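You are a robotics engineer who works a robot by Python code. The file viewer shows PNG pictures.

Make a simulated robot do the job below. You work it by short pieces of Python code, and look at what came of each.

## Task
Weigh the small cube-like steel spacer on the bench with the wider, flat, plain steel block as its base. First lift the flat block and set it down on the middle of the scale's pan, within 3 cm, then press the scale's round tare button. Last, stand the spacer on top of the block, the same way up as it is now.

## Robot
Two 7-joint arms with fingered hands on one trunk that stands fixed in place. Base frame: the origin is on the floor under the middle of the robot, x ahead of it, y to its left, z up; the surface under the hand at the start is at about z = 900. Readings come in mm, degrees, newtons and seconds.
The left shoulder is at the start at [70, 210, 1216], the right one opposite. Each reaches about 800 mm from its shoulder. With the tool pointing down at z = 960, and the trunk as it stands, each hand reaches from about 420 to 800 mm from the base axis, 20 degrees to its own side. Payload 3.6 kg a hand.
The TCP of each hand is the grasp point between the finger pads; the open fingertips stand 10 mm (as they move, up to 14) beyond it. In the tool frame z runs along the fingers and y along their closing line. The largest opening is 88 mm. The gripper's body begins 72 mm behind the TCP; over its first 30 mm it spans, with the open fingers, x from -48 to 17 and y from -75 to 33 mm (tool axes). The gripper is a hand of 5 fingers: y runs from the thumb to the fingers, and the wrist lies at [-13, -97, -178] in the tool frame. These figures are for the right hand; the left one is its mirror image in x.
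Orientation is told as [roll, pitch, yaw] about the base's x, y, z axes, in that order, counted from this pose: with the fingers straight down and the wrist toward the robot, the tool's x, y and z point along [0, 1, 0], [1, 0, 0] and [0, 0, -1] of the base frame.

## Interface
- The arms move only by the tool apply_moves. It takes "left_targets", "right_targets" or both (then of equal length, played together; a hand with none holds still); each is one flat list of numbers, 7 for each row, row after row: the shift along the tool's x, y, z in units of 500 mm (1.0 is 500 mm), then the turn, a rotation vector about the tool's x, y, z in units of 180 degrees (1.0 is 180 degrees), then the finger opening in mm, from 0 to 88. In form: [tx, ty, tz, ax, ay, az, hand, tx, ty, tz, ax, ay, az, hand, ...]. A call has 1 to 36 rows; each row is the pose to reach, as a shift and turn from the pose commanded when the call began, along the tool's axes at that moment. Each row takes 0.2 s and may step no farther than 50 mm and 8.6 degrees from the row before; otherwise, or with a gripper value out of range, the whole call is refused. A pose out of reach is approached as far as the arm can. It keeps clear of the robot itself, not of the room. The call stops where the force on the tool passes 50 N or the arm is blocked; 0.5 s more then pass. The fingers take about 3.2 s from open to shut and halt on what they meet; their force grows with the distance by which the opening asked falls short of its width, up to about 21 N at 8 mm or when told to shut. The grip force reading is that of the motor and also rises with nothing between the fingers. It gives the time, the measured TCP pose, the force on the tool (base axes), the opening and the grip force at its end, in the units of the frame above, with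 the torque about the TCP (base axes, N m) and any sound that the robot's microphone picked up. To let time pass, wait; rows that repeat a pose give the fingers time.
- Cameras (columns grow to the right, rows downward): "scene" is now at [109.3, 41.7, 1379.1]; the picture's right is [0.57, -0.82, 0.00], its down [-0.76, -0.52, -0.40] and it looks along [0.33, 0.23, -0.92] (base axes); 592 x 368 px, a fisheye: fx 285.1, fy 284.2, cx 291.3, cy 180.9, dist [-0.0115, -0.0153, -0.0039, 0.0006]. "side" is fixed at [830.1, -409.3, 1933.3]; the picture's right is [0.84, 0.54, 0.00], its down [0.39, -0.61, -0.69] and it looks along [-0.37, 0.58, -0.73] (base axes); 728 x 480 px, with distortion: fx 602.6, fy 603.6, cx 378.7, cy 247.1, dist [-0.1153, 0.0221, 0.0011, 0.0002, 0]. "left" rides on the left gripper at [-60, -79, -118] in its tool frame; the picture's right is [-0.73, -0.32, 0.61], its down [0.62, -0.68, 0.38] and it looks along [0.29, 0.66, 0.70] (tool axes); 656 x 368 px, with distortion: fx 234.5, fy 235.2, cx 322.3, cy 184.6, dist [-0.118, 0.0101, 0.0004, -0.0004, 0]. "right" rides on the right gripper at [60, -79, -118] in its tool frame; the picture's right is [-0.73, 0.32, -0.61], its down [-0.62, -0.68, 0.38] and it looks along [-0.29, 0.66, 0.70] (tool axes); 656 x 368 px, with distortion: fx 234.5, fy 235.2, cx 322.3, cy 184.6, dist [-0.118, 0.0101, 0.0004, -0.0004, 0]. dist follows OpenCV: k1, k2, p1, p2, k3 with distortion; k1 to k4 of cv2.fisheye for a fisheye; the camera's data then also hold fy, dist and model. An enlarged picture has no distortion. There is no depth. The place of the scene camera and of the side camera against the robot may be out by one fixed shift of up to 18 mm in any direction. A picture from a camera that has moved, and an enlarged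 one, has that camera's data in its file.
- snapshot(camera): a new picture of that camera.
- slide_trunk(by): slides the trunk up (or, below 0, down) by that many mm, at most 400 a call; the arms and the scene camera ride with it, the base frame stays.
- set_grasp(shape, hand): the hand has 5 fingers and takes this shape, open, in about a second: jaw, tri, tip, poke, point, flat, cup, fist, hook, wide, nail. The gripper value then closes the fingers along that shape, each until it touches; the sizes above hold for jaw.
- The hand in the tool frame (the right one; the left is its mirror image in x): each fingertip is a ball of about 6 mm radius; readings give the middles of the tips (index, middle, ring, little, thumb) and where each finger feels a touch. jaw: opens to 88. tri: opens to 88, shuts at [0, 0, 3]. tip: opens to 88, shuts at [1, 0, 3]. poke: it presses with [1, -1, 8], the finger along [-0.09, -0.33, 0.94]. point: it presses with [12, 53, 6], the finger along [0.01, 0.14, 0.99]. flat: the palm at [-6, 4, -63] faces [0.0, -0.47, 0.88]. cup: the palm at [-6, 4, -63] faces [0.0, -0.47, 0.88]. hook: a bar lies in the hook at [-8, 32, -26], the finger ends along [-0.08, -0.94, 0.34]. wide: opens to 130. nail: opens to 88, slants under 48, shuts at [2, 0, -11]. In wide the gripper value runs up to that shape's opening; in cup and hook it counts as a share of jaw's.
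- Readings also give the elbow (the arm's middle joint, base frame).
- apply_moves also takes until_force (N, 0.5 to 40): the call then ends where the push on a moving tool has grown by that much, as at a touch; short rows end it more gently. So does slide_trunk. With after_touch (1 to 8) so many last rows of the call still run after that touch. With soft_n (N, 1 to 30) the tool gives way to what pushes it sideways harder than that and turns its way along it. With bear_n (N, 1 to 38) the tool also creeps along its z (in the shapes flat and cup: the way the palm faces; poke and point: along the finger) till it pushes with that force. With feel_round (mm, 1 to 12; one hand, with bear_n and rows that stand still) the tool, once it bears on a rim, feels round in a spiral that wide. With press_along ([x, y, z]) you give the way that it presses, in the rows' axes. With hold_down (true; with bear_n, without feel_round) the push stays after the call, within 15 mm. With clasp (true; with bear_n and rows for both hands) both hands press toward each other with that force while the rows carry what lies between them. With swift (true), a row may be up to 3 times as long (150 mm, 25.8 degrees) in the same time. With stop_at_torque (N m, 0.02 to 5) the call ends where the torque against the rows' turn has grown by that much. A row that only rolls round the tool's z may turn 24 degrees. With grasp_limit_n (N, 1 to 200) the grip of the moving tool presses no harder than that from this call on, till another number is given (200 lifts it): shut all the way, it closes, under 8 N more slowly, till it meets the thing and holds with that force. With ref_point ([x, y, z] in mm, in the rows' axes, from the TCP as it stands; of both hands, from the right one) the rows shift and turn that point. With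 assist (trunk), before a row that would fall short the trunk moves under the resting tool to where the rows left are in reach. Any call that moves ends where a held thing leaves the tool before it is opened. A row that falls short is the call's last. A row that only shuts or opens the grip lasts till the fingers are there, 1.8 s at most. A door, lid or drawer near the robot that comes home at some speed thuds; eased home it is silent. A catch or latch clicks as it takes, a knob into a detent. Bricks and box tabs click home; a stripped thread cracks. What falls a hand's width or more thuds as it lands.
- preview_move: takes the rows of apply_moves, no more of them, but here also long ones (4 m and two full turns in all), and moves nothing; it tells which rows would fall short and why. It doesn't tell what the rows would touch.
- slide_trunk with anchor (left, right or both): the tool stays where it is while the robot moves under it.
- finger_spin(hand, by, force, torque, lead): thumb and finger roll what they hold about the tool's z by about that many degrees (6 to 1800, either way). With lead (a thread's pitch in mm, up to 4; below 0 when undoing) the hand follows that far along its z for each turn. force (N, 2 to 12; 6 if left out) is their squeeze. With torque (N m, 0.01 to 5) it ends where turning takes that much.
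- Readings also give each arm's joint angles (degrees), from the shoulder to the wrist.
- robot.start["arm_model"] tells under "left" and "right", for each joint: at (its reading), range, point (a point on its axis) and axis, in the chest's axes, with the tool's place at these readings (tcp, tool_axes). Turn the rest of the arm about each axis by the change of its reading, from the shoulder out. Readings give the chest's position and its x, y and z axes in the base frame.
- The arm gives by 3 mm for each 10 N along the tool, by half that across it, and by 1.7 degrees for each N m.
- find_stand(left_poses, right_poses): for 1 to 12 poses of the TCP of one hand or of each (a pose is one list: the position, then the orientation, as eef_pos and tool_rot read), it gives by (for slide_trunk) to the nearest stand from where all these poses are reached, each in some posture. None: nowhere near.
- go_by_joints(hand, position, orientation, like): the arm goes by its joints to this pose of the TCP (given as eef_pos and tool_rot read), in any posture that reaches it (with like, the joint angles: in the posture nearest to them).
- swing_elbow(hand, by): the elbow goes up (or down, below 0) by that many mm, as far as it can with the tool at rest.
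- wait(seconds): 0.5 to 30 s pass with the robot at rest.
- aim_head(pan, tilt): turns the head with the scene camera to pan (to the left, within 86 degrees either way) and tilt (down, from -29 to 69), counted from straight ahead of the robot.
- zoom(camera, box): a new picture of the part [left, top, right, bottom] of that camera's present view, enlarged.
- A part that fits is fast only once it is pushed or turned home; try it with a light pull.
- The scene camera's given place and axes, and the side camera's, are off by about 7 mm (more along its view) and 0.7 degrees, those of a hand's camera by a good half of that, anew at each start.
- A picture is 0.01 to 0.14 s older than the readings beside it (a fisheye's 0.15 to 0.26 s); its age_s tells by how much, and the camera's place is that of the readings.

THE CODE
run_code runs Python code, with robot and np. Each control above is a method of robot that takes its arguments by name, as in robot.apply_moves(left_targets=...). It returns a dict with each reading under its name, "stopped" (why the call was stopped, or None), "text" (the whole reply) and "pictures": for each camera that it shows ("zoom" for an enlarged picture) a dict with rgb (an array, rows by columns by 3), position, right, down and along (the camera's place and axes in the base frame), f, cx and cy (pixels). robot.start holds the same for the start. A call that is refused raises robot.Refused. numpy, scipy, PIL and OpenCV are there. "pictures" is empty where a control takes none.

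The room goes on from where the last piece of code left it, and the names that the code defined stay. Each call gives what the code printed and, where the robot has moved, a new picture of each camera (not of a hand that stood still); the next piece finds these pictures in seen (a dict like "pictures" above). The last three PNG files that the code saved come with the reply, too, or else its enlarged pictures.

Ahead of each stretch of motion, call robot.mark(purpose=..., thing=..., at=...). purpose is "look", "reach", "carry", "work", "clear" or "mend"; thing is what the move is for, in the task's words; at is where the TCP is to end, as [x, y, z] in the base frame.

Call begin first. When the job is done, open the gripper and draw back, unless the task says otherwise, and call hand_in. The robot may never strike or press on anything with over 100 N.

Request:
begin()

```text
The code runs in /workdir/runs/start0.
time: 0.0
left_eef_pos: [287.9, 434.8, 1156.2]
left_tool_rot: [-0.2, 0.1, 0.0]
left_contact_force: [-0.8, -0.5, -0.5]
left_ft_torque: [-0.01, 0.02, 0.02]
left_width: 87.6
left_grip_force: 0.1
left_shape: jaw
left_fingertips: [[-5.3, 49.5, 2.1], [9.3, 49.6, 2.6], [23.1, 49.9, 0.1], [35.8, 48.2, -16.9], [-0.3, -49.8, 0.3]]
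left_joint angles: [74.9, 129.7, -55.6, 133.7, 106.8, -62.6, 9.7]
left_elbow: [-95.6, 459.6, 1280.8]
right_eef_pos: [454.8, 77.1, 1119.2]
right_tool_rot: [0.0, 0.1, 0.0]
right_contact_force: [0.2, 0.0, -0.3]
right_ft_torque: [-0.02, 0.0, -0.03]
right_width: 87.9
right_grip_force: 0.0
right_shape: jaw
right_fingertips: [[5.4, 49.1, 1.9], [-8.9, 50.5, 3.1], [-22.6, 50.2, -0.7], [-35.9, 48.2, -15.8], [0.0, -50.2, 1.2]]
right_joint angles: [118.0, 8.0, -101.1, 106.8, 77.7, -80.8, 100.7]
right_elbow: [346.3, -225.4, 1356.3]
trunk travel left (down, up): [-752.0, 188.0]
chest position: [1.6, 2.0, 1216.0]
chest axes: [[1.0, 0.0, -0.0014], [0.0, 1.0, -0.0017], [0.0014, 0.0017, 1.0]]
head pan, tilt: [34.5, 66.3]
at 0 s; pictures: scene, right, left, side
```

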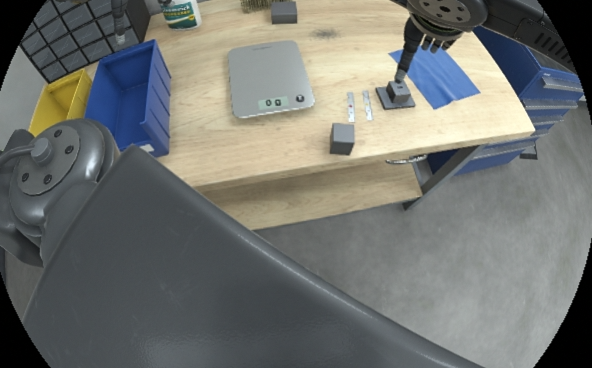

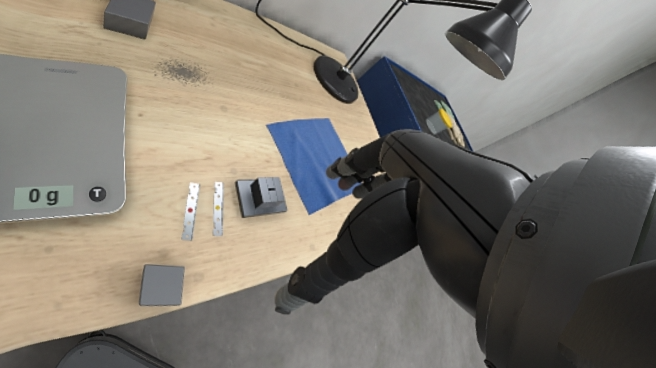

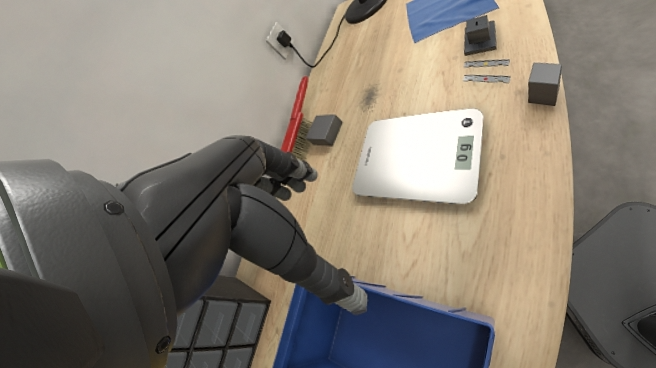

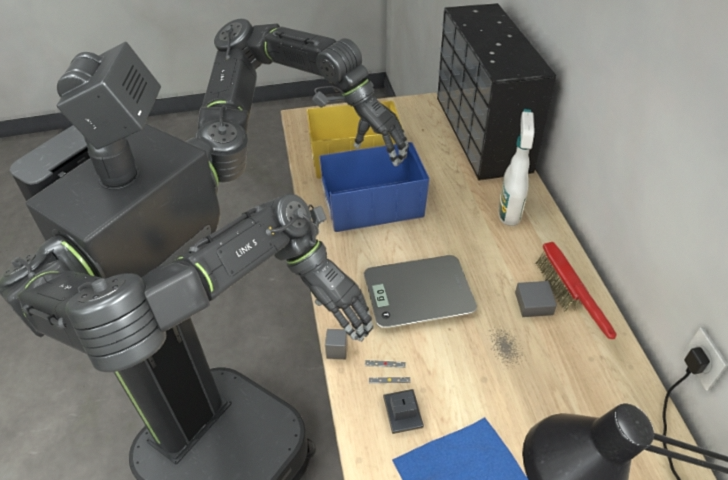

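```python
print(robot.start.keys())
for k,v in robot.start['pictures'].items():
    print(k,{a:b for a,b in v.items() if a!='rgb'})
print(robot.start['arm_model'])
z1=robot.zoom(camera='side',box=[480,230,630,350])
z2=robot.zoom(camera='side',box=[300,300,450,440])
z3=robot.zoom(camera='scene',box=[220,0,420,165])
for z in (z1,z2,z3):
    print(z['text']); print({a:(b if a!='rgb' else b.shape) for a,b in z['pictures']['zoom'].items()})
```

```text
dict_keys(['stopped', 'text', 'time', 'left_eef_pos', 'left_tool_rot', 'left_contact_force', 'left_ft_torque', 'left_width', 'left_grip_force', 'left_shape', 'left_fingertips', 'left_joint angles', 'left_elbow', 'right_eef_pos', 'right_tool_rot', 'right_contact_force', 'right_ft_torque', 'right_width', 'right_grip_force', 'right_shape', 'right_fingertips', 'right_joint angles', 'right_elbow', 'trunk travel left (down, up)', 'chest position', 'chest axes', 'head pan, tilt', 'pictures', 'arm_model'])
scene {'position': array([ 109.3,   41.7, 1379.1]), 'right': array([ 5.662e-01, -8.243e-01,  6.000e-04]), 'down': array([-0.7552, -0.519 , -0.4004]), 'along': array([ 0.3303,  0.2263, -0.9163]), 'f': 285.1, 'cx': 291.3, 'cy': 180.9, 'fy': 284.2, 'dist': array([-0.0115, -0.0153, -0.0039,  0.0006]), 'model': 'fisheye', 'age_s': 0.229}
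right {'position': array([ 375. ,  136.1, 1238.3]), 'right': array([ 0.3244, -0.7253,  0.6072]), 'down': array([-0.6808, -0.6247, -0.3825]), 'along': array([ 0.6567, -0.2894, -0.6964]), 'f': 234.5, 'cx': 322.3, 'cy': 184.6, 'fy': 235.2, 'dist': array([-0.118 ,  0.0101,  0.0004, -0.0004,  0.    ]), 'model': 'radial', 'age_s': 0.023}
left {'position': array([ 207.8,  373.7, 1275.1]), 'right': array([-0.3232, -0.7272, -0.6055]), 'down': array([-0.6813,  0.6229, -0.3845]), 'along': array([ 0.6568,  0.2882, -0.6968]), 'f': 234.5, 'cx': 322.3, 'cy': 184.6, 'fy': 235.2, 'dist': array([-0.118 ,  0.0101,  0.0004, -0.0004,  0.    ]), 'model': 'radial', 'age_s': 0.044}
side {'position': array([ 830.1, -409.3, 1933.3]), 'right': array([0.8404, 0.542 , 0.    ]), 'down': array([ 0.3932, -0.6098, -0.6881]), 'along': array([-0.3729,  0.5783, -0.7256]), 'f': 602.6, 'cx': 378.7, 'cy': 247.1, 'fy': 603.6, 'dist': array([-0.1153,  0.0221,  0.0011,  0.0002,  0.    ]), 'model': 'radial', 'age_s': 0.031}
{'left': {'at': [74.88, 129.69, -55.63, 133.68, 106.83, -62.6, 9.73], 'range': [[-66.0, 170.0], [-23.0, 147.0], [-147.0, 147.0], [2.0, 144.0], [-164.0, 164.0], [-81.0, 81.0], [-172.0, 172.0]], 'point': [[68.3, 140.3, 0.5], [68.3, 208.3, 0.6], [11.5, 279.1, 16.0], [-98.8, 459.6, 62.9], [-5.6, 472.3, 89.0], [187.5, 442.5, 120.8], [220.7, 442.6, 76.9]], 'axis': [[0.0, -1.0, -0.0017], [0.2594, -0.0016, 0.9658], [0.6168, -0.7692, -0.167], [0.2054, 0.362, -0.9093], [-0.9755, 0.1505, -0.1604], [-0.1349, -0.9854, -0.1044], [-0.6032, -0.0019, 0.7976]], 'slides': [False, False, False, False, False, False, False], 'tcp': [284.7, 430.3, -56.9], 'tool_axes': [[0.0, 1.0, 0.0024], [1.0, 0.0, 0.0018], [0.0018, 0.0024, -1.0]]}, 'right': {'at': [118.0, 8.03, -101.14, 106.83, 77.7, -80.8, 100.67], 'range': [[-66.0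, 170.0], [-23.0, 147.0], [-147.0, 147.0], [2.0, 144.0], [-164.0, 164.0], [-81.0, 81.0], [-172.0, 172.0]], 'point': [[68.3, -144.4, 0.0], [68.3, -212.3, -0.1], [148.7, -225.2, 42.8], [342.4, -227.1, 139.8], [363.9, -132.4, 130.0], [354.0, 59.9, 83.5], [387.1, 60.0, 39.6]], 'axis': [[0.0, -1.0, -0.0017], [0.4708, 0.0015, -0.8823], [0.8736, -0.1405, 0.4659], [-0.4381, 0.1899, 0.8787], [-0.0501, 0.9707, -0.2348], [0.7836, 0.184, 0.5933], [0.6032, 0.0029, -0.7976]], 'slides': [False, False, False, False, False, False, False], 'tcp': [451.1, 73.1, -94.1], 'tool_axes': [[-0.0007, 1.0, 0.0031], [1.0, 0.0007, 0.0017], [0.0017, 0.0031, -1.0]]}}
3.91 times; it has an f, cx and cy of its own
{'position': array([ 830.1, -409.3, 1933.3]), 'right': array([0.8404, 0.542 , 0.    ]), 'down': array([ 0.3932, -0.6098, -0.6881]), 'along': array([-0.3729,  0.5783, -0.7256]), 'f': 2355.1, 'cx': -337.1, 'cy': 68.5, 'age_s': 0.031, 'rgb': (479, 728, 3)}
3.37 times; it has an f, cx and cy of its own
{'position': array([ 830.1, -409.3, 1933.3]), 'right': array([0.8404, 0.542 , 0.    ]), 'down': array([ 0.3932, -0.6098, -0.6881]), 'along': array([-0.3729,  0.5783, -0.7256]), 'f': 2028.7, 'cx': 376.7, 'cy': -177.9, 'age_s': 0.031, 'rgb': (479, 728, 3)}
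2.34 times; it has an f, cx and cy of its own
{'position': array([ 109.3,   41.7, 1379.1]), 'right': array([ 5.662e-01, -8.243e-01,  6.000e-04]), 'down': array([-0.7552, -0.519 , -0.4004]), 'along': array([ 0.3303,  0.2263, -0.9163]), 'f': 666.9, 'cx': 201.4, 'cy': 589.9, 'age_s': 0.229, 'rgb': (592, 592, 3)}
at 0 s; pictures: 002_zoom.png, 003_zoom.png, 004_zoom.png
```

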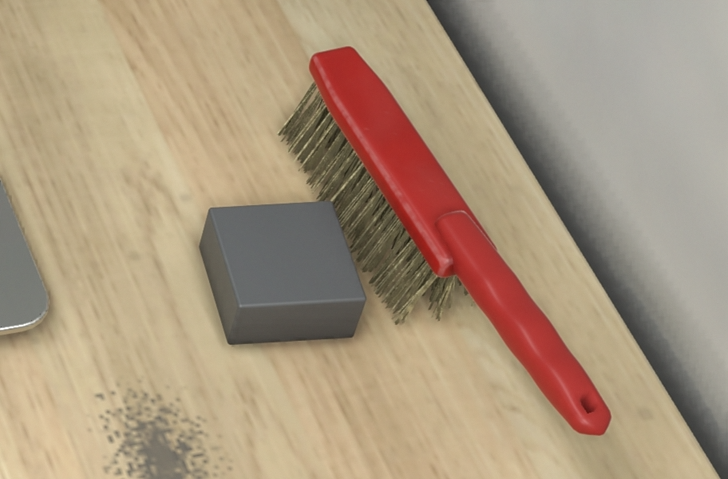

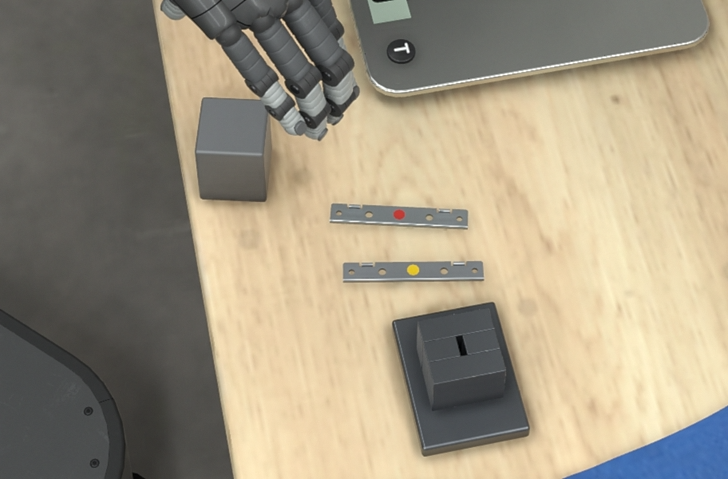

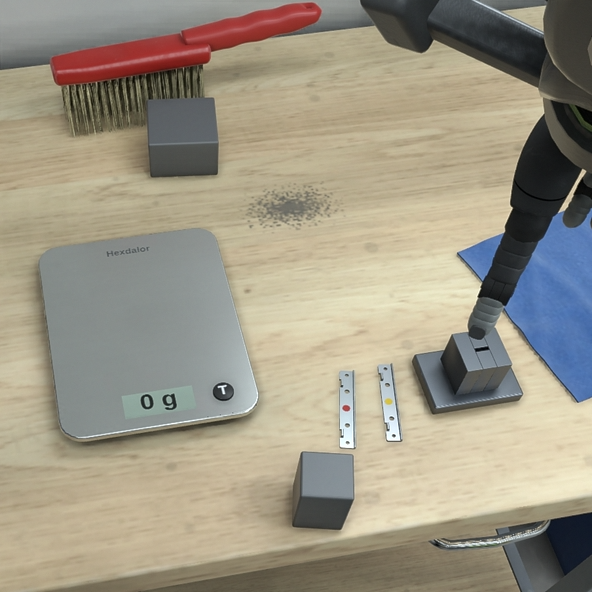

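```python
import cv2
from PIL import Image
from scipy.spatial.transform import Rotation as Rot
from scipy.optimize import least_squares
def ray(p,u,v):
    if 'dist' in p:
        K=np.array([[p['f'],0,p['cx']],[0,p['fy'],p['cy']],[0,0,1.]])
        pt=np.array([[[u,v]]],float)
        if p['model']=='fisheye': x,y=cv2.fisheye.undistortPoints(pt,K,np.array(p['dist']))[0,0]
        else: x,y=cv2.undistortPointsIter(pt,K,np.array(p['dist']),None,None,(3,100,1e-9))[0,0]
    else:
        x=(u-p['cx'])/p['f']; y=(v-p['cy'])/p['f']
    d=p['along']+x*p['right']+y*p['down']
    return np.array(p['position']),d/np.linalg.norm(d)
def onz(p,u,v,z):
    o,d=ray(p,u,v); return o+d*(z-o[2])/d[2]
def proj(p,P):
    P=np.atleast_2d(P)-p['position']
    c=np.stack([P@p['right'],P@p['down'],P@p['along']],1)
    if 'dist' in p:
        K=np.array([[p['f'],0,p['cx']],[0,p['fy'],p['cy']],[0,0,1.]])
        if p['model']=='fisheye': return cv2.fisheye.projectPoints(c[None],np.zeros(3),np.zeros(3),K,np.array(p['dist']))[0][0]
        return cv2.projectPoints(c,np.zeros(3),np.zeros(3),K,np.array(p['dist']))[0][:,0]
    return np.stack([p['cx']+p['f']*c[:,0]/c[:,2],p['cy']+p['f']*c[:,1]/c[:,2]],1)
def tri(obs):
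    A=np.zeros((3,3));b=np.zeros(3);rs=[ray(*o) for o in obs]
    for o,d in rs:
        M=np.eye(3)-np.outer(d,d);A+=M;b+=M@o
    P=np.linalg.solve(A,b)
    return P,[round(float(np.linalg.norm(np.cross(P-o,d))),1) for o,d in rs]
S=robot.start['pictures']
def zoomat(cam,P,half,cur=None):
    p=(cur or S)[cam]; u,v=proj(p,P)[0]
    H,W=p['rgb'].shape[:2]
    box=[max(0,u-half),max(0,v-half),min(W,u+half),min(H,v+half)]
    return robot.zoom(camera=cam,box=[int(round(b)) for b in box])['pictures']['zoom']
Z1,Z2,Z3=[z['pictures']['zoom'] for z in (z1,z2,z3)]
print(tri([(Z1,240,304),(Z3,218,143)]))
print(tri([(Z1,209,208),(Z3,149,144)]))
print(tri([(Z1,230,344),(Z3,217,175)]))
print(tri([(Z2,401,50),(Z3,223,391)]))
print(tri([(Z2,399,215),(Z3,346,408)]))
B=tri([(Z1,286,254),(Z3,182,120)])[0];print(B)
zb={c:zoomat(c,B,h) for c,h in [('scene',30),('right',35),('left',35)]}
```

```text
(array([671.16795709, 403.52929069, 947.93109188]), [5.0, 5.0])
(array([630.04391592, 457.11897692, 948.24738388]), [6.0, 6.0])
(array([672.07473297, 403.93331356, 914.00506779]), [5.6, 5.6])
(array([431.68548376, 238.91208697, 929.72089102]), [2.5, 2.5])
(array([488.68436099, 148.10014301, 912.47818485]), [3.0, 3.0])
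[678.0308777  450.42986367 948.52939563]
at 0 s; pictures: 005_zoom.png, 006_zoom.png, 007_zoom.png
```

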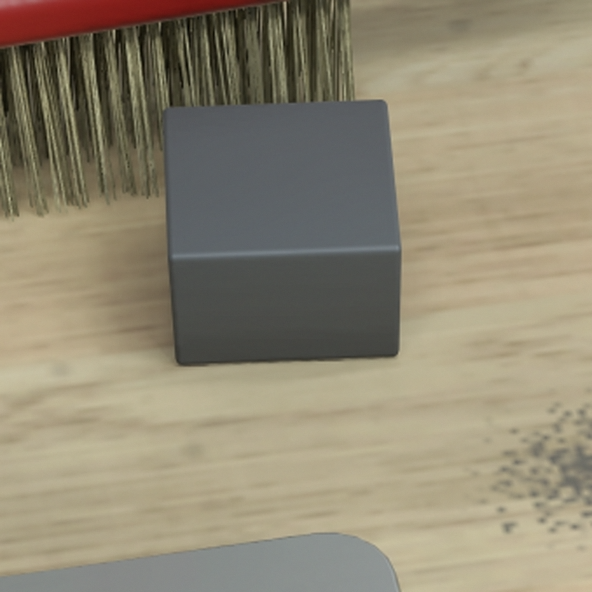

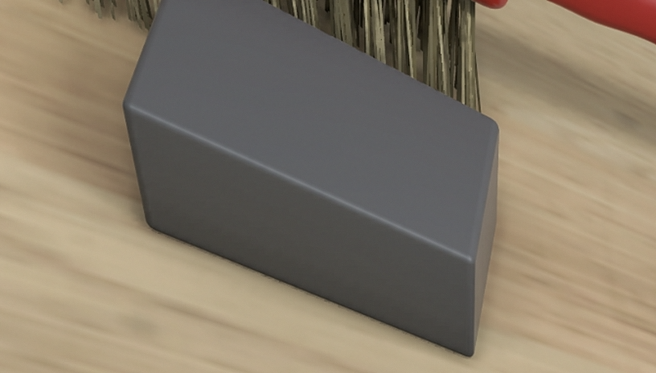

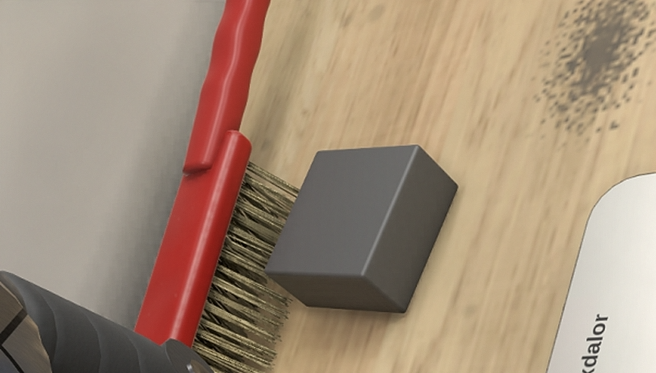

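```python
# top corners: A=near-left(robot view), Bc=near-right, C=far-right, D=far-left
obsB={
 'A':[(Z1,209,208),(zb['scene'],170,257),(zb['right'],125,104),(zb['left'],363,277)],
 'B':[(Z1,240,305),(zb['scene'],401,248),(zb['right'],474,260),(zb['left'],418,144)],
 'C':[(Z1,366,298),(zb['scene'],386,99),(zb['right'],498,122),(zb['left'],317,151)],
 'D':[(Z1,331,201),(zb['scene'],164,107),(zb['left'],265,273)],
 'Ab':[(Z1,199,248),(zb['scene'],177,365),(zb['right'],147,226),(zb['left'],405,313)],
 'Bb':[(Z1,229,345),(zb['scene'],399,356),(zb['right'],473,358),(zb['left'],459,186)],
}
for k,o in obsB.items(): print(k,tri(o), tri(o[2:]) if len(o)==4 else '')
Cc=tri([(Z2,232,125),(Z3,326,476)])[0];print(Cc)
zc={c:zoomat(c,Cc,h) for c,h in [('scene',30),('right',45),('left',35)]}
```

```text
A (array([629.3501156 , 459.73287183, 943.30837946]), [4.7, 7.9, 0.7, 4.8]) (array([629.50642734, 460.48174905, 940.28862513]), [2.7, 2.7])
B (array([671.03463814, 405.80829014, 943.60364259]), [4.5, 7.7, 0.3, 4.4]) (array([671.14913227, 406.79172048, 940.48128689]), [2.0, 2.0])
C (array([725.02430311, 447.11173771, 943.8375655 ]), [5.1, 9.6, 0.8, 5.3]) (array([724.1488311 , 447.60333712, 940.74193536]), [2.3, 2.3])
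D (array([683.34306456, 500.95483133, 943.66745294]), [5.1, 9.9, 6.0]) 
Ab (array([629.52432586, 459.82207786, 910.0873919 ]), [5.7, 7.7, 0.9, 4.0]) (array([628.42049753, 460.11320995, 908.6567164 ]), [2.3, 2.3])
Bb (array([671.36016181, 405.68153447, 909.94227191]), [5.2, 7.8, 0.8, 4.5]) (array([670.54749751, 406.51568346, 907.62937334]), [2.2, 2.2])
[389.56351316 120.4809718  957.60939528]
at 0 s; pictures: 008_zoom.png, 009_zoom.png, 010_zoom.png
```

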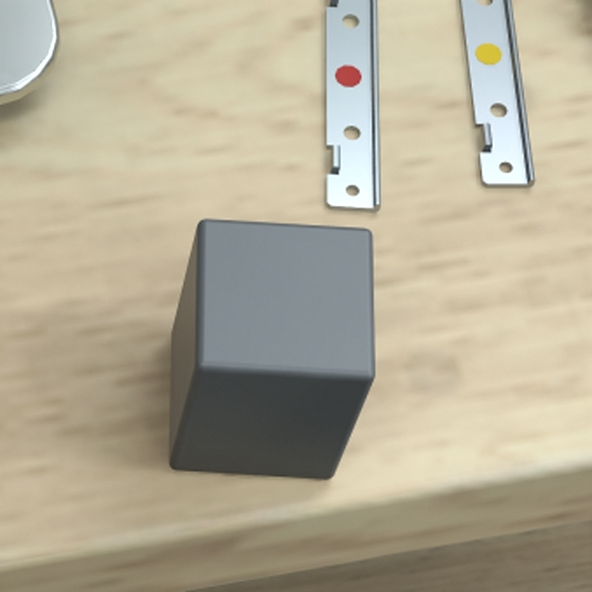

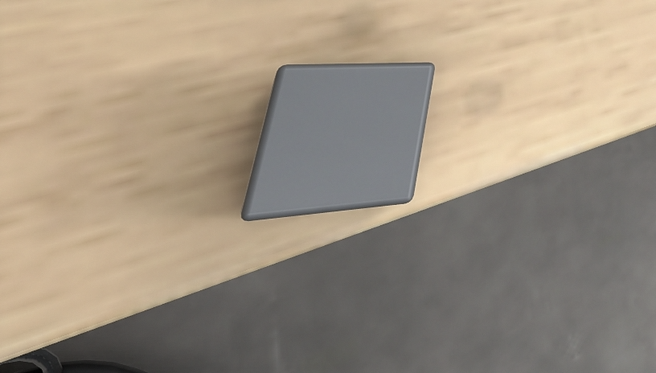

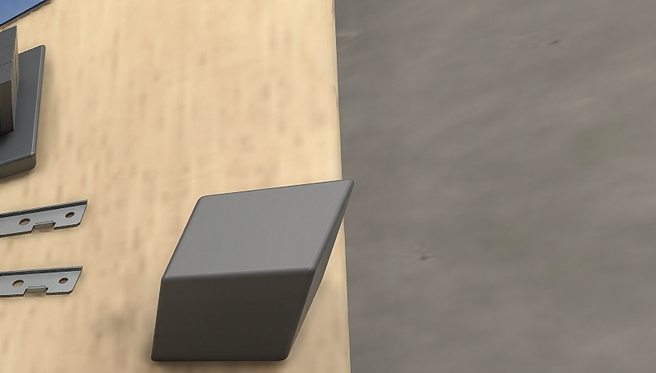

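```python
obsC={
 'A':[(Z2,201,97),(zc['scene'],196,367),(zc['right'],241,221),(zc['left'],316,270)],
 'B':[(Z2,196,153),(zc['scene'],376,377),(zc['right'],412,203),(zc['left'],355,179)],
 'C':[(Z2,265,154),(zc['scene'],373,228),(zc['right'],435,62),(zc['left'],200,196)],
 'D':[(Z2,268,99),(zc['scene'],199,218),(zc['right'],279,64),(zc['left'],161,278)],
 'Ab':[(zc['scene'],168,470),(zc['left'],286,361)],
 'Bb':[(Z2,200,200),(zc['scene'],334,480)],
}
for k,o in obsC.items(): print(k,tri(o), tri(o[2:]) if len(o)==4 else '')
Sc=np.array([480,320,925.])
zs={c:zoomat(c,Sc,h) for c,h in [('side',65),('right',90),('left',75)]}
```

```text
A (array([366.2060052 , 130.86129301, 953.32122363]), [6.5, 1.6, 4.3, 2.5]) (array([368.58260414, 133.16710559, 952.18558791]), [1.0, 1.0])
B (array([386.38188593,  97.08006028, 952.76066107]), [5.7, 2.5, 3.9, 2.5]) (array([388.2488855 ,  99.42455631, 951.45773792]), [0.8, 0.8])
C (array([420.10162865, 117.26262438, 954.11504053]), [5.1, 2.7, 3.9, 2.4]) (array([421.99521833, 119.45999751, 952.43097618]), [1.1, 1.1])
D (array([400.13268541, 150.81015415, 954.63865806]), [6.2, 1.7, 4.2, 2.6]) (array([402.41918502, 153.28091452, 953.58415802]), [1.0, 1.0])
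Ab (array([369.0869923 , 130.67105353, 901.44289117]), [0.2, 0.2]) 
Bb (array([383.79565998,  92.82104483, 910.47276698]), [1.9, 1.9])
at 0 s; pictures: 011_zoom.png, 012_zoom.png, 013_zoom.png
```

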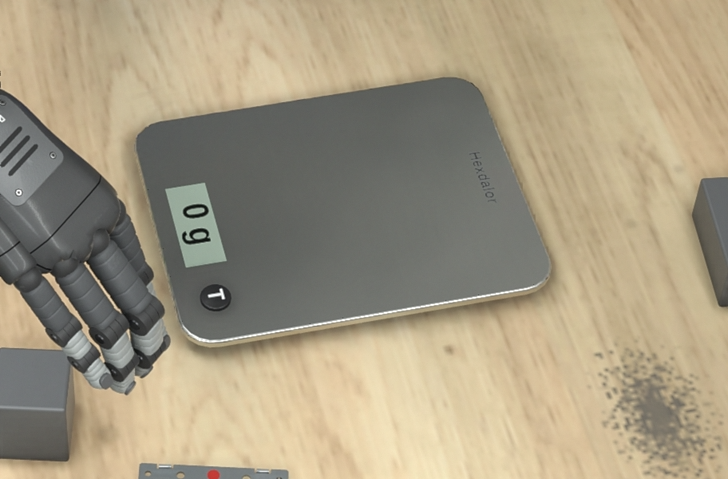

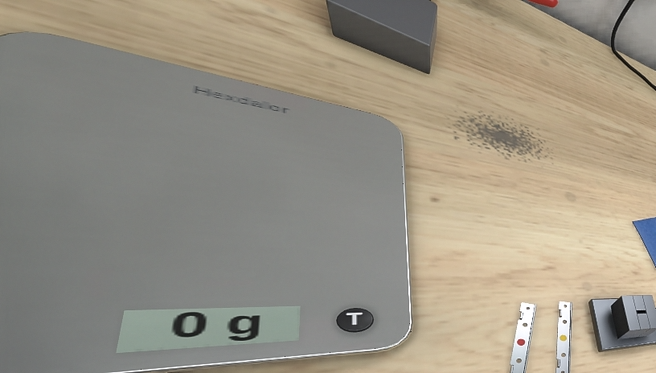

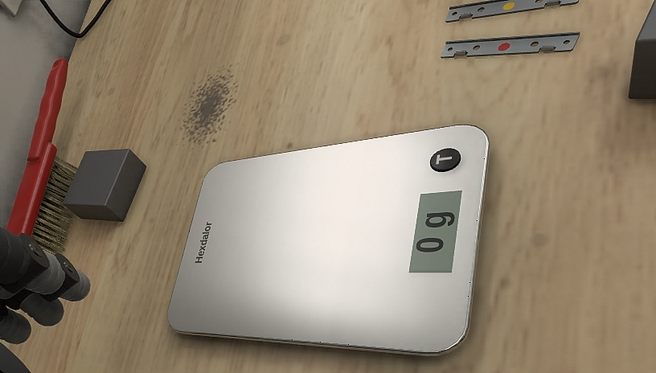

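```python
obsS={
 'T':[(zs['side'],215.5,297),(Z3,223,391),(zs['right'],354.5,319),(zs['left'],445,159.5)],
 'red':[(Z2,399,215),(zc['scene'],348,76),(zs['right'],521,342),(zs['left'],504.5,46.5)],
 'yel':[(Z2,413,270),(zc['scene'],488,54),(zs['right'],563,338),(zs['left'],508.5,6)],
 'd1':[(zs['side'],164.5,189),(Z3,125.5,418),(zs['right'],116,353),(zs['left'],452,272)],
 'd2':[(zs['side'],186,267.5),(Z3,196.5,409),(zs['right'],299.5,341),(zs['left'],463,190)],
 'd3':[(zs['side'],227,261.5),(Z3,191.5,386),(zs['right'],299.5,306),(zs['left'],420,194)],
 'd4':[(zs['side'],204.5,183),(Z3,121.5,395),(zs['right'],124.5,310),(zs['left'],409,273)],
}
allobs={**{'b'+k:v for k,v in obsB.items()},**{'c'+k:v for k,v in obsC.items()},**obsS}
cams=['side','scene','right','left']
def camname(p):
    return min(cams,key=lambda c:np.linalg.norm(S[c]['position']-p['position']))
def corr(p,d):
    q=dict(p);R=Rot.from_rotvec(np.radians(d[3:6])).as_matrix()
    q['position']=p['position']+d[:3]
    for a in('right','down','along'): q[a]=R@p[a]
    return q
names=list(allobs)
x0=np.concatenate([np.zeros(24)]+[tri(allobs[n])[0] for n in names])
sig={'side':(11,.6),'scene':(11,.6),'right':(3,.3),'left':(3,.3)}
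def res(x):
    r=[]
    D={c:x[6*i:6*i+6] for i,c in enumerate(cams)}
    P={n:x[24+3*i:27+3*i] for i,n in enumerate(names)}
    for c in cams: r+=list(D[c][:3]/sig[c][0])+list(D[c][3:]/sig[c][1])
    for n in names:
        for p,u,v in allobs[n]:
            o,d=ray(corr(p,D[camname(p)]),u,v)
            r+=list(np.cross(P[n]-o,d)/(0.8 if n[0] in 'bc' else 0.5))
    for g in (['bA','bB','bC','bD'],['cA','cB','cC','cD'],['d1','d2','d3','d4'],['bAb','bBb','cAb','cBb'],['red','yel']):
        zz=np.array([P[n][2] for n in g]); r+=list((zz-zz.mean())/0.5)
    for a in ('bA','bB','cA','cB'): r+=list((P[a][:2]-P[a+'b'][:2])/0.5)
    return np.array(r)
sol=least_squares(res,x0);x=sol.x
DC={c:x[6*i:6*i+6] for i,c in enumerate(cams)}
PP={n:x[24+3*i:27+3*i] for i,n in enumerate(names)}
np.set_printoptions(precision=1,suppress=True,linewidth=150)
print(sol.cost)
for c in cams: print(c,DC[c].round(2).tolist())
for n in names: print(n,PP[n])
for g in 'bc':
    pts=np.array([PP[g+k] for k in 'ABCD']);print(g,pts.mean(0))
    for i in range(4):
        e=pts[(i+1)%4]-pts[i];print(np.linalg.norm(e).round(1),np.degrees(np.arctan2(e[1],e[0])).round(1))
# top view maps
def ortho(p,z,x0,x1,y0,y1,s=1.5):
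    xs=np.arange(x1,x0,-1/s);ys=np.arange(y1,y0,-1/s)
    X,Y=np.meshgrid(xs,ys,indexing='ij')
    uv=proj(p,np.stack([X.ravel(),Y.ravel(),np.full(X.size,z)],1)).astype(np.float32)
    im=cv2.remap(p['rgb'],uv[:,0].reshape(X.shape),uv[:,1].reshape(X.shape),cv2.INTER_CUBIC).copy()
    for gx in range(int(np.ceil(x0/50))*50,int(x1),50):
        r=int((x1-gx)*s);cv2.line(im,(0,r),(im.shape[1],r),(0,255,255),1);cv2.putText(im,f'x{gx}',(2,r-2),0,.4,(255,0,0),1)
    for gy in range(int(np.ceil(y0/50))*50,int(y1),50):
        c=int((y1-gy)*s);cv2.line(im,(c,0),(c,im.shape[0]),(0,255,255),1);cv2.putText(im,f'y{gy}',(c+2,12),0,.4,(255,0,0),1)
    return im
zp=PP['d1'][2]
Image.fromarray(ortho(corr(zs['side'],DC['side']),zp,370,670,170,470,2.5)).save('o1.png')
zz=robot.zoom(camera='side',box=[300,150,680,450])['pictures']['zoom']
Image.fromarray(ortho(corr(zz,DC['side']),PP['bBb'][2],300,900,0,750,1.3)).save('o2.png')
```

```text
16.97574714586953
side [3.34, -0.44, -6.0, 0.3, -0.33, 0.09]
scene [10.71, 9.96, -4.09, -0.77, 0.84, -0.26]
right [0.17, -0.68, -1.03, -0.37, -0.04, -0.09]
left [-1.22, -0.03, 1.78, 0.3, -0.05, 0.08]
bA [636.4 464.1 933.9]
bB [678.5 409.4 934.2]
bC [732.9 451.2 934.2]
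bD [690.8 505.8 934. ]
bAb [636.5 464.2 900. ]
bBb [678.6 409.3 900.1]
cA [369.3 131.4 948.7]
cB [389.6  97.4 948.6]
cC [423.6 117.6 948.8]
cD [403.6 151.3 948.9]
cAb [369.3 131.5 900. ]
cBb [389.7  97.3 900. ]
T [437.8 243.9 918.6]
red [494.6 152.8 901.4]
yel [521.4 125.9 901.5]
d1 [369.2 295.6 917.3]
d2 [411.4 252.8 916.9]
d3 [428.7 270.2 916.8]
d4 [386.3 312.8 917.1]
b [684.6 457.6 934.1]
69.0 -52.5
68.6 37.6
68.9 127.6
68.5 -142.6
c [396.6 124.5 948.7]
39.6 -59.2
39.6 30.7
39.2 120.7
39.7 -149.8
at 0 s; pictures: o1.png, o2.png
```

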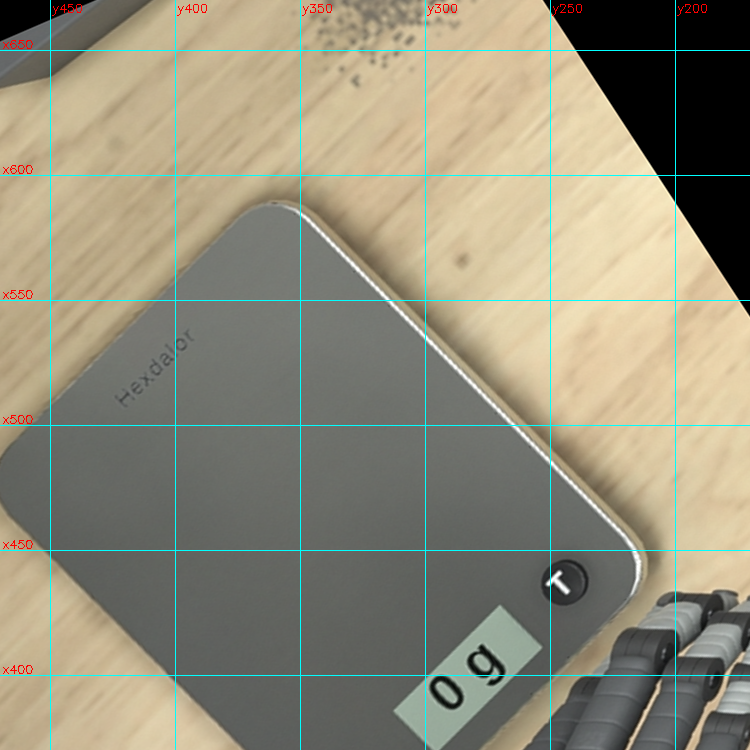

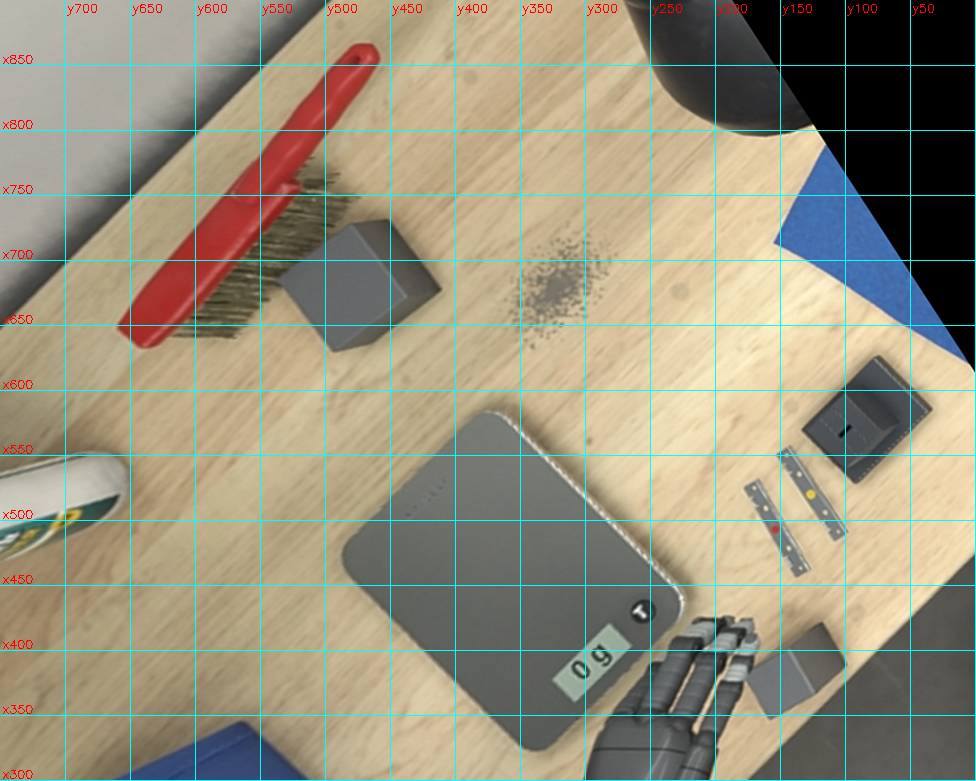

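```python
zbr={c:corr(zoomat(c,np.array([720,520,930.]),h),DC[c]) for c,h in [('side',48),('left',42)]}
Image.fromarray(ortho(corr(zs['side'],DC['side']),zp,320,610,195,490,3)).save('o1.png')
Image.fromarray(zbr['side']['rgb']).save('o2.png');Image.fromarray(zbr['left']['rgb']).save('o3.png')
```

```text
at 0 s; pictures: o1.png, o2.png, o3.png
```

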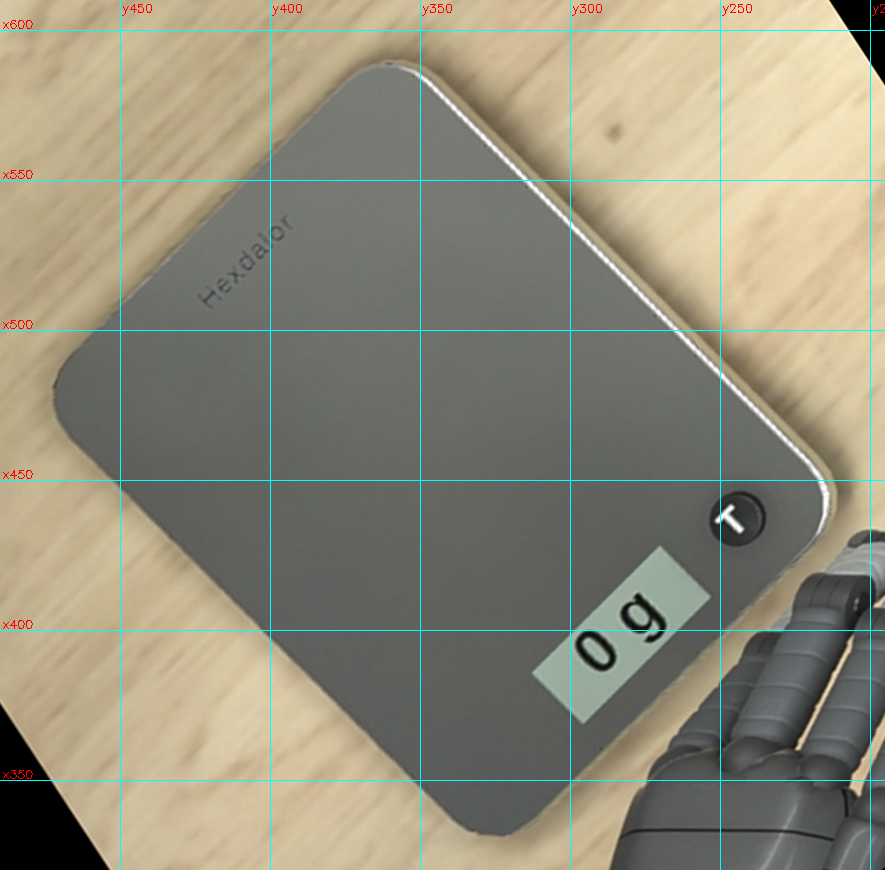

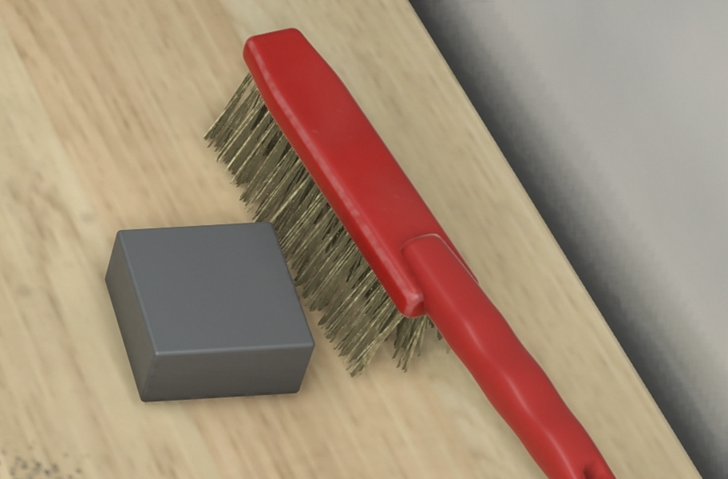

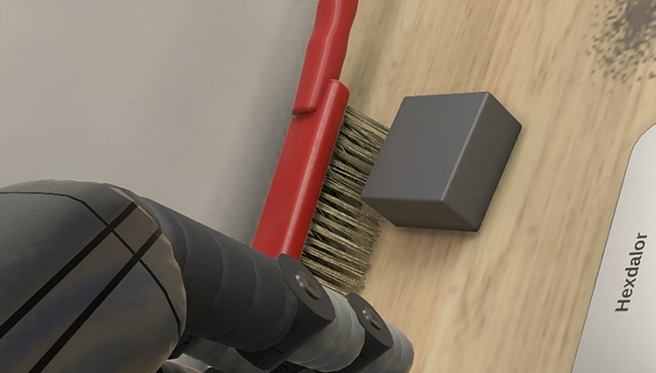

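```python
print('pan centre',610-(63+835)/2/3,490-(54+829)/2/3)
Z3c=corr(Z3,DC['scene'])
print('brush corner',tri([(zbr['side'],412,300),(zbr['left'],340,81),(Z3c,210,46)]))
print('brush left end',tri([(zbr['side'],246,42),(Z3c,53,72)]))
print('brush ridge',tri([(zbr['side'],404,243),(zbr['left'],307,110),(Z3c,185,41)]))
for uv in[(204,138),(255,220),(352,377),(300,305),(325,338)]: print(onz(zbr['side'],*uv,900))
for uv in[(73,136),(140,128)]: print(onz(Z3c,*uv,900))
sd=corr(S['side'],DC['side']);sc=corr(S['scene'],DC['scene']);lf=corr(S['left'],DC['left'])
print('bottle base',onz(sd,511,218,900),onz(sc,184,22,900))
b0=onz(sd,511,216,900)
for h in (1100,1150,1200): print(h,proj(sd,[b0[0],b0[1],h]))
print('blue bin corner far right',tri([(sd,429,179),(sc,155,40)]))
print('blue bin corner near right',tri([(sd,329,197),(sc,140,124),(lf,494,320)]))
R0=np.array([[0,1,0],[1,0,0],[0,0,-1.]]).T
def Rrpy(rpy): return Rot.from_euler('xyz',rpy,degrees=True).as_matrix()@R0
def rpy(R): return Rot.from_matrix(R@R0.T).as_euler('xyz',degrees=True)
for o in ([0,0,37.6],[0,-10,37.6],[0,0,-52.4],[20,0,-52.4],[30,0,-52.4],[35,0,-52.4],[40,0,-52.4],[0,0,127.6],[-15,0,127.6],[-30,0,127.6]):
    R=Rrpy(o);P=np.array([684.6,457.6,915])
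    print(o,'z',R[:,2].round(2).tolist(),'wrist',P+R@[13,-97,-178],robot.find_stand(left_poses=[[*P,*o]])['text'])
```

```text
pan centre 460.33333333333337 342.83333333333337
brush corner (array([760.7, 475.2, 958.5]), [0.2, 2.3, 2.3])
brush left end (array([643.4, 584.1, 955.5]), [1.6, 1.6])
brush ridge (array([747.9, 497.9, 964.9]), [0.5, 1.1, 0.8])
[640.5 568.7 900. ]
[679.8 534.2 900. ]
[749.7 472.7 900. ]
[715.6 498.4 900. ]
[731.8 486.7 900. ]
[641.1 570.7 900. ]
[692.3 519.3 900. ]
bottle base [530.1 679.2 900. ] [528.8 715.7 900. ]
1100 [[525.3 151.8]]
1150 [[529.3 133.7]]
1200 [[533.4 114.7]]
blue bin corner far right (array([ 350.2,  565.8, 1019.7]), [1.0, 1.0])
blue bin corner near right (array([ 190.5,  392.4, 1021. ]), [4.3, 8.6, 6.4])
[0, 0, 37.6] z [0.0, 0.0, -1.0] wrist [ 599.8  408.7 1093. ] by: -100.0
[0, -10, 37.6] z [0.14, 0.11, -0.98] wrist [ 576.5  390.8 1073.5] by: -100.0
[0, 0, -52.4] z [0.0, 0.0, -1.0] wrist [ 635.7  542.4 1093. ] by: None
[20, 0, -52.4] z [0.27, 0.21, -0.94] wrist [ 586.9  504.8 1086.7] by: None
[30, 0, -52.4] z [0.4, 0.31, -0.87] wrist [ 563.8  487.  1075.7] by: -100.0
[35, 0, -52.4] z [0.45, 0.35, -0.82] wrist [ 553.   478.7 1068.3] by: -100.0
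[40, 0, -52.4] z [0.51, 0.39, -0.77] wrist [ 542.7  470.7 1059.7] by: -100.0
[0, 0, 127.6] z [0.0, 0.0, -1.0] wrist [ 733.5  372.8 1093. ] by: None
[-15, 0, 127.6] z [0.21, 0.16, -0.97] wrist [ 697.3  345.  1083.6] by: None
[-30, 0, 127.6] z [0.4, 0.31, -0.87] wrist [ 664.4  319.6 1062.7] by: None
at 0 s; pictures: scene, side
```

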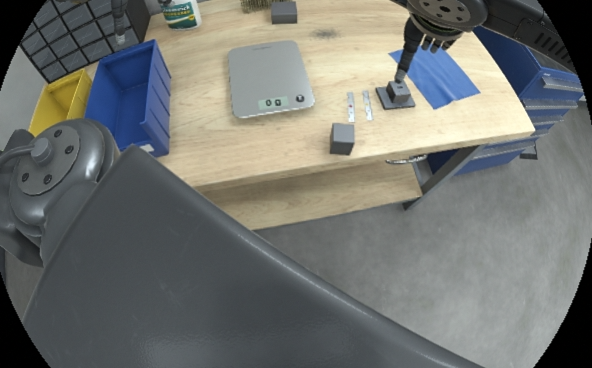

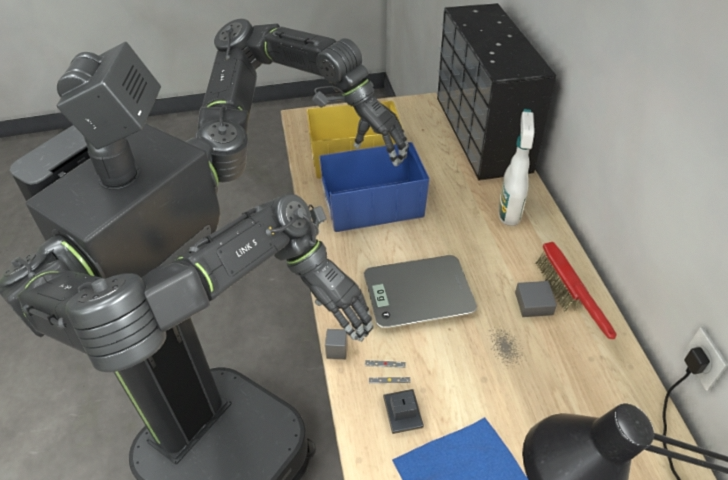

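```python
from scipy.spatial.transform import Slerp
from scipy.interpolate import PchipInterpolator
last=robot.start
cmd={h:(np.array(last[h+'_eef_pos'],float),Rrpy(last[h+'_tool_rot'])) for h in('left','right')}
def row(h,P,R,w):
    P0,Rr=cmd[h]
    return [*(Rr.T@(np.array(P)-P0)/500),*(Rot.from_matrix(Rr.T@R).as_rotvec()/np.pi),float(w)]
def prev(h,poses):
    rows=[float(v) for P,o in poses for v in row(h,P,Rrpy(o),88)]
    return robot.preview_move(**{h+'_targets':rows})
for r in (25,30,35,40):
    o=[r,0,-52.4]
    t=prev('left',[([560,400,1060],o),([670,447,975],o),([681.4,455.2,917],o),([670,447,970],o),([466,349,970],o),([466,349,934],o)])
    print(r,t['text'])
for o in ([0,0,30.6],[0,0,45],[0,0,55],[0,-8,45],[0,-15,45],[10,0,38],[20,0,38]):
    print(o,robot.find_stand(right_poses=[[466,349,982,*o]])['text'], np.array([466,349,982])+Rrpy(o)@[-13,-97,-178]-[70,-210,1216])
print('R spacer',robot.find_stand(right_poses=[[396.6,124.5,930,0,0,30.6]])['text'])
print('R button',robot.find_stand(right_poses=[[437.8,243.9,925,0,0,30.6]])['text'])
print('L spacer',robot.find_stand(left_poses=[[396.6,124.5,930,0,0,-59.4]])['text'])
print('L button',robot.find_stand(left_poses=[[437.8,243.9,925,0,0,-50]])['text'])
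```

```text
25 every row is in reach
left fingertips at the last pose, as now bent (base frame): [[492.0, 307.0, 931.0], [503.0, 314.0, 936.0], [512.0, 321.0, 945.0], [515.0, 326.0, 965.0], [435.0, 388.0, 934.0]]
30 every row is in reach
left fingertips at the last pose, as now bent (base frame): [[493.0, 307.0, 931.0], [503.0, 314.0, 937.0], [512.0, 321.0, 947.0], [513.0, 324.0, 967.0], [435.0, 388.0, 934.0]]
35 every row is in reach
left fingertips at the last pose, as now bent (base frame): [[493.0, 307.0, 931.0], [503.0, 314.0, 938.0], [511.0, 320.0, 948.0], [511.0, 322.0, 969.0], [435.0, 388.0, 934.0]]
40 every row is in reach
left fingertips at the last pose, as now bent (base frame): [[493.0, 308.0, 930.0], [503.0, 314.0, 939.0], [510.0, 319.0, 950.0], [508.0, 320.0, 971.0], [435.0, 388.0, 935.0]]
[0, 0, 30.6] by: None [319.1 498.4 -56. ]
[0, 0, 45] by: None [336.6 481.2 -56. ]
[0, 0, 55] by: None [351.  472.1 -56. ]
[0, -8, 45] by: None [319.8 464.4 -71.2]
[0, -15, 45] by: None [306.4 451.  -87.2]
[10, 0, 38] by: None [346.5 464.8 -61. ]
[20, 0, 38] by: None [364.6 441.7 -71.2]
R spacer by: 0.0
R button by: -100.0
L spacer by: 0.0
L button by: 0.0
at 0 s; pictures: scene, side
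```

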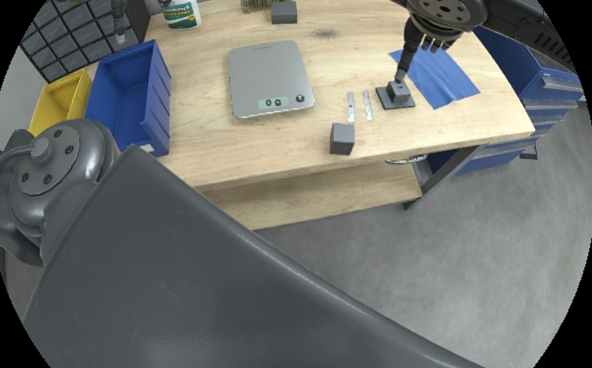

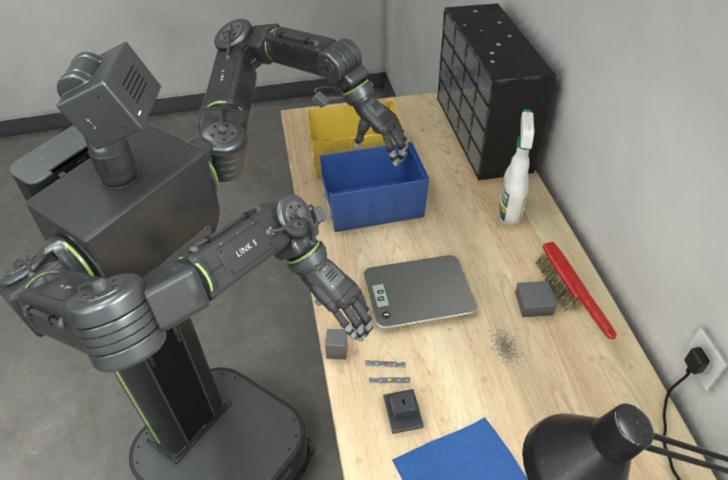

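```python
for r in (15,20):
    o=[r,0,-52.4]
    print(r,prev('left',[([560,400,1060],o),([670,447,975],o),([681.4,455.2,917],o),([670,447,970],o)])['text'])
o=[27,0,-52.4]
for r in (0,10,20):
    o2=[r,0,-59.4];o3=[r,0,-52.4]
    print('L',r,prev('left',[([560,400,1060],o),([670,447,975],o),([681.4,455.2,917],o),([670,447,970],o),([466,349,970],o),([466,349,934],o),([460,340,1000],o),([438,244,970],[r,15,-55]),([438,244,920],[r,15,-55]),([438,244,990],o2),([396.6,124.5,990],o2),([396.6,124.5,930],o2),([396.6,124.5,1000],o2),([466,349,1010],o3),([466,349,981],o3),([466,349,1080],o3)])['text'])
for r,p in ((0,0),(15,0),(25,0),(15,-8)):
    o2=[r,p,30.6];o3=[r,p,37.6]
    print('R',r,p,prev('right',[([396.6,124.5,990],o2),([396.6,124.5,930],o2),([396.6,124.5,1000],o2),([466,349,1010],o3),([466,349,981],o3),([466,349,1040],o3)])['text'])
```

```text
15 left hand would fall short: row 3, 4 (row 3: the arm is stretched; short by 39.0 mm and 0.0 degrees; another posture of the arm reaches the last pose; with assist the robot looks for a place from which the rows are in reach)
left fingertips at the last pose, as now bent (base frame): [[696.0, 404.0, 969.0], [707.0, 412.0, 971.0], [717.0, 420.0, 978.0], [723.0, 426.0, 997.0], [639.0, 486.0, 971.0]]
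20 every row is in reach
left fingertips at the last pose, as now bent (base frame): [[696.0, 405.0, 968.0], [707.0, 412.0, 972.0], [717.0, 419.0, 980.0], [721.0, 425.0, 999.0], [639.0, 486.0, 971.0]]
L 0 every row is in reach
left fingertips at the last pose, as now bent (base frame): [[491.0, 306.0, 1079.0], [503.0, 313.0, 1078.0], [514.0, 322.0, 1081.0], [523.0, 331.0, 1097.0], [435.0, 387.0, 1080.0]]
L 10 every row is in reach
left fingertips at the last pose, as now bent (base frame): [[491.0, 306.0, 1078.0], [503.0, 314.0, 1080.0], [514.0, 322.0, 1085.0], [520.0, 329.0, 1103.0], [435.0, 387.0, 1080.0]]
L 20 every row is in reach
left fingertips at the last pose, as now bent (base frame): [[492.0, 306.0, 1078.0], [503.0, 314.0, 1081.0], [513.0, 321.0, 1089.0], [517.0, 327.0, 1109.0], [435.0, 387.0, 1080.0]]
R 0 0 right hand would fall short: row 4, 5, 6 (row 4: joint 2 at its end (1 is at the shoulder); short by 54.0 mm and 1.0 degrees; no clear posture reaches the last pose from here; it does with the tool turned by [30.0, -4.0, 0.0] degrees about the base axes; with assist the robot looks for a place from which the rows are in reach)
right fingertips at the last pose, as now bent (base frame): [[500.0, 381.0, 1040.0], [509.0, 371.0, 1039.0], [518.0, 360.0, 1042.0], [524.0, 348.0, 1058.0], [425.0, 317.0, 1041.0]]
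R 15 0 right hand would fall short: row 4, 5, 6 (row 4: joint 2 at its end (1 is at the shoulder); short by 23.0 mm and 1.0 degrees; no clear posture reaches the last pose from here; it does with the tool turned by [15.0, -2.0, -3.0] degrees about the base axes; with assist the robot looks for a place from which the rows are in reach)
right fingertips at the last pose, as now bent (base frame): [[500.0, 382.0, 1041.0], [509.0, 372.0, 1037.0], [517.0, 361.0, 1036.0], [526.0, 346.0, 1048.0], [425.0, 317.0, 1041.0]]
R 25 0 right hand would fall short: row 4, 5, 6 (row 4: joint 2 at its end (1 is at the shoulder); short by 9.0 mm and 0.0 degrees; no clear posture reaches the last pose from here; it does with the tool turned by [14.0, -1.0, -4.0] degrees about the base axes; with assist the robot looks for a place from which the rows are in reach)
right fingertips at the last pose, as now bent (base frame): [[500.0, 382.0, 1042.0], [508.0, 373.0, 1035.0], [517.0, 362.0, 1032.0], [526.0, 346.0, 1041.0], [424.0, 317.0, 1041.0]]
R 15 -8 right hand would fall short: row 4, 5, 6 (row 4: joint 2 at its end (1 is at the shoulder); short by 8.0 mm and 0.0 degrees; no clear posture reaches the last pose from here; it does with the tool turned by [12.0, 9.0, 2.0] degrees about the base axes; with assist the robot looks for a place from which the rows are in reach)
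right fingertips at the last pose, as now bent (base frame): [[499.0, 382.0, 1048.0], [509.0, 372.0, 1044.0], [518.0, 361.0, 1043.0], [525.0, 345.0, 1055.0], [425.0, 318.0, 1034.0]]
at 0 s; pictures: scene, side
```

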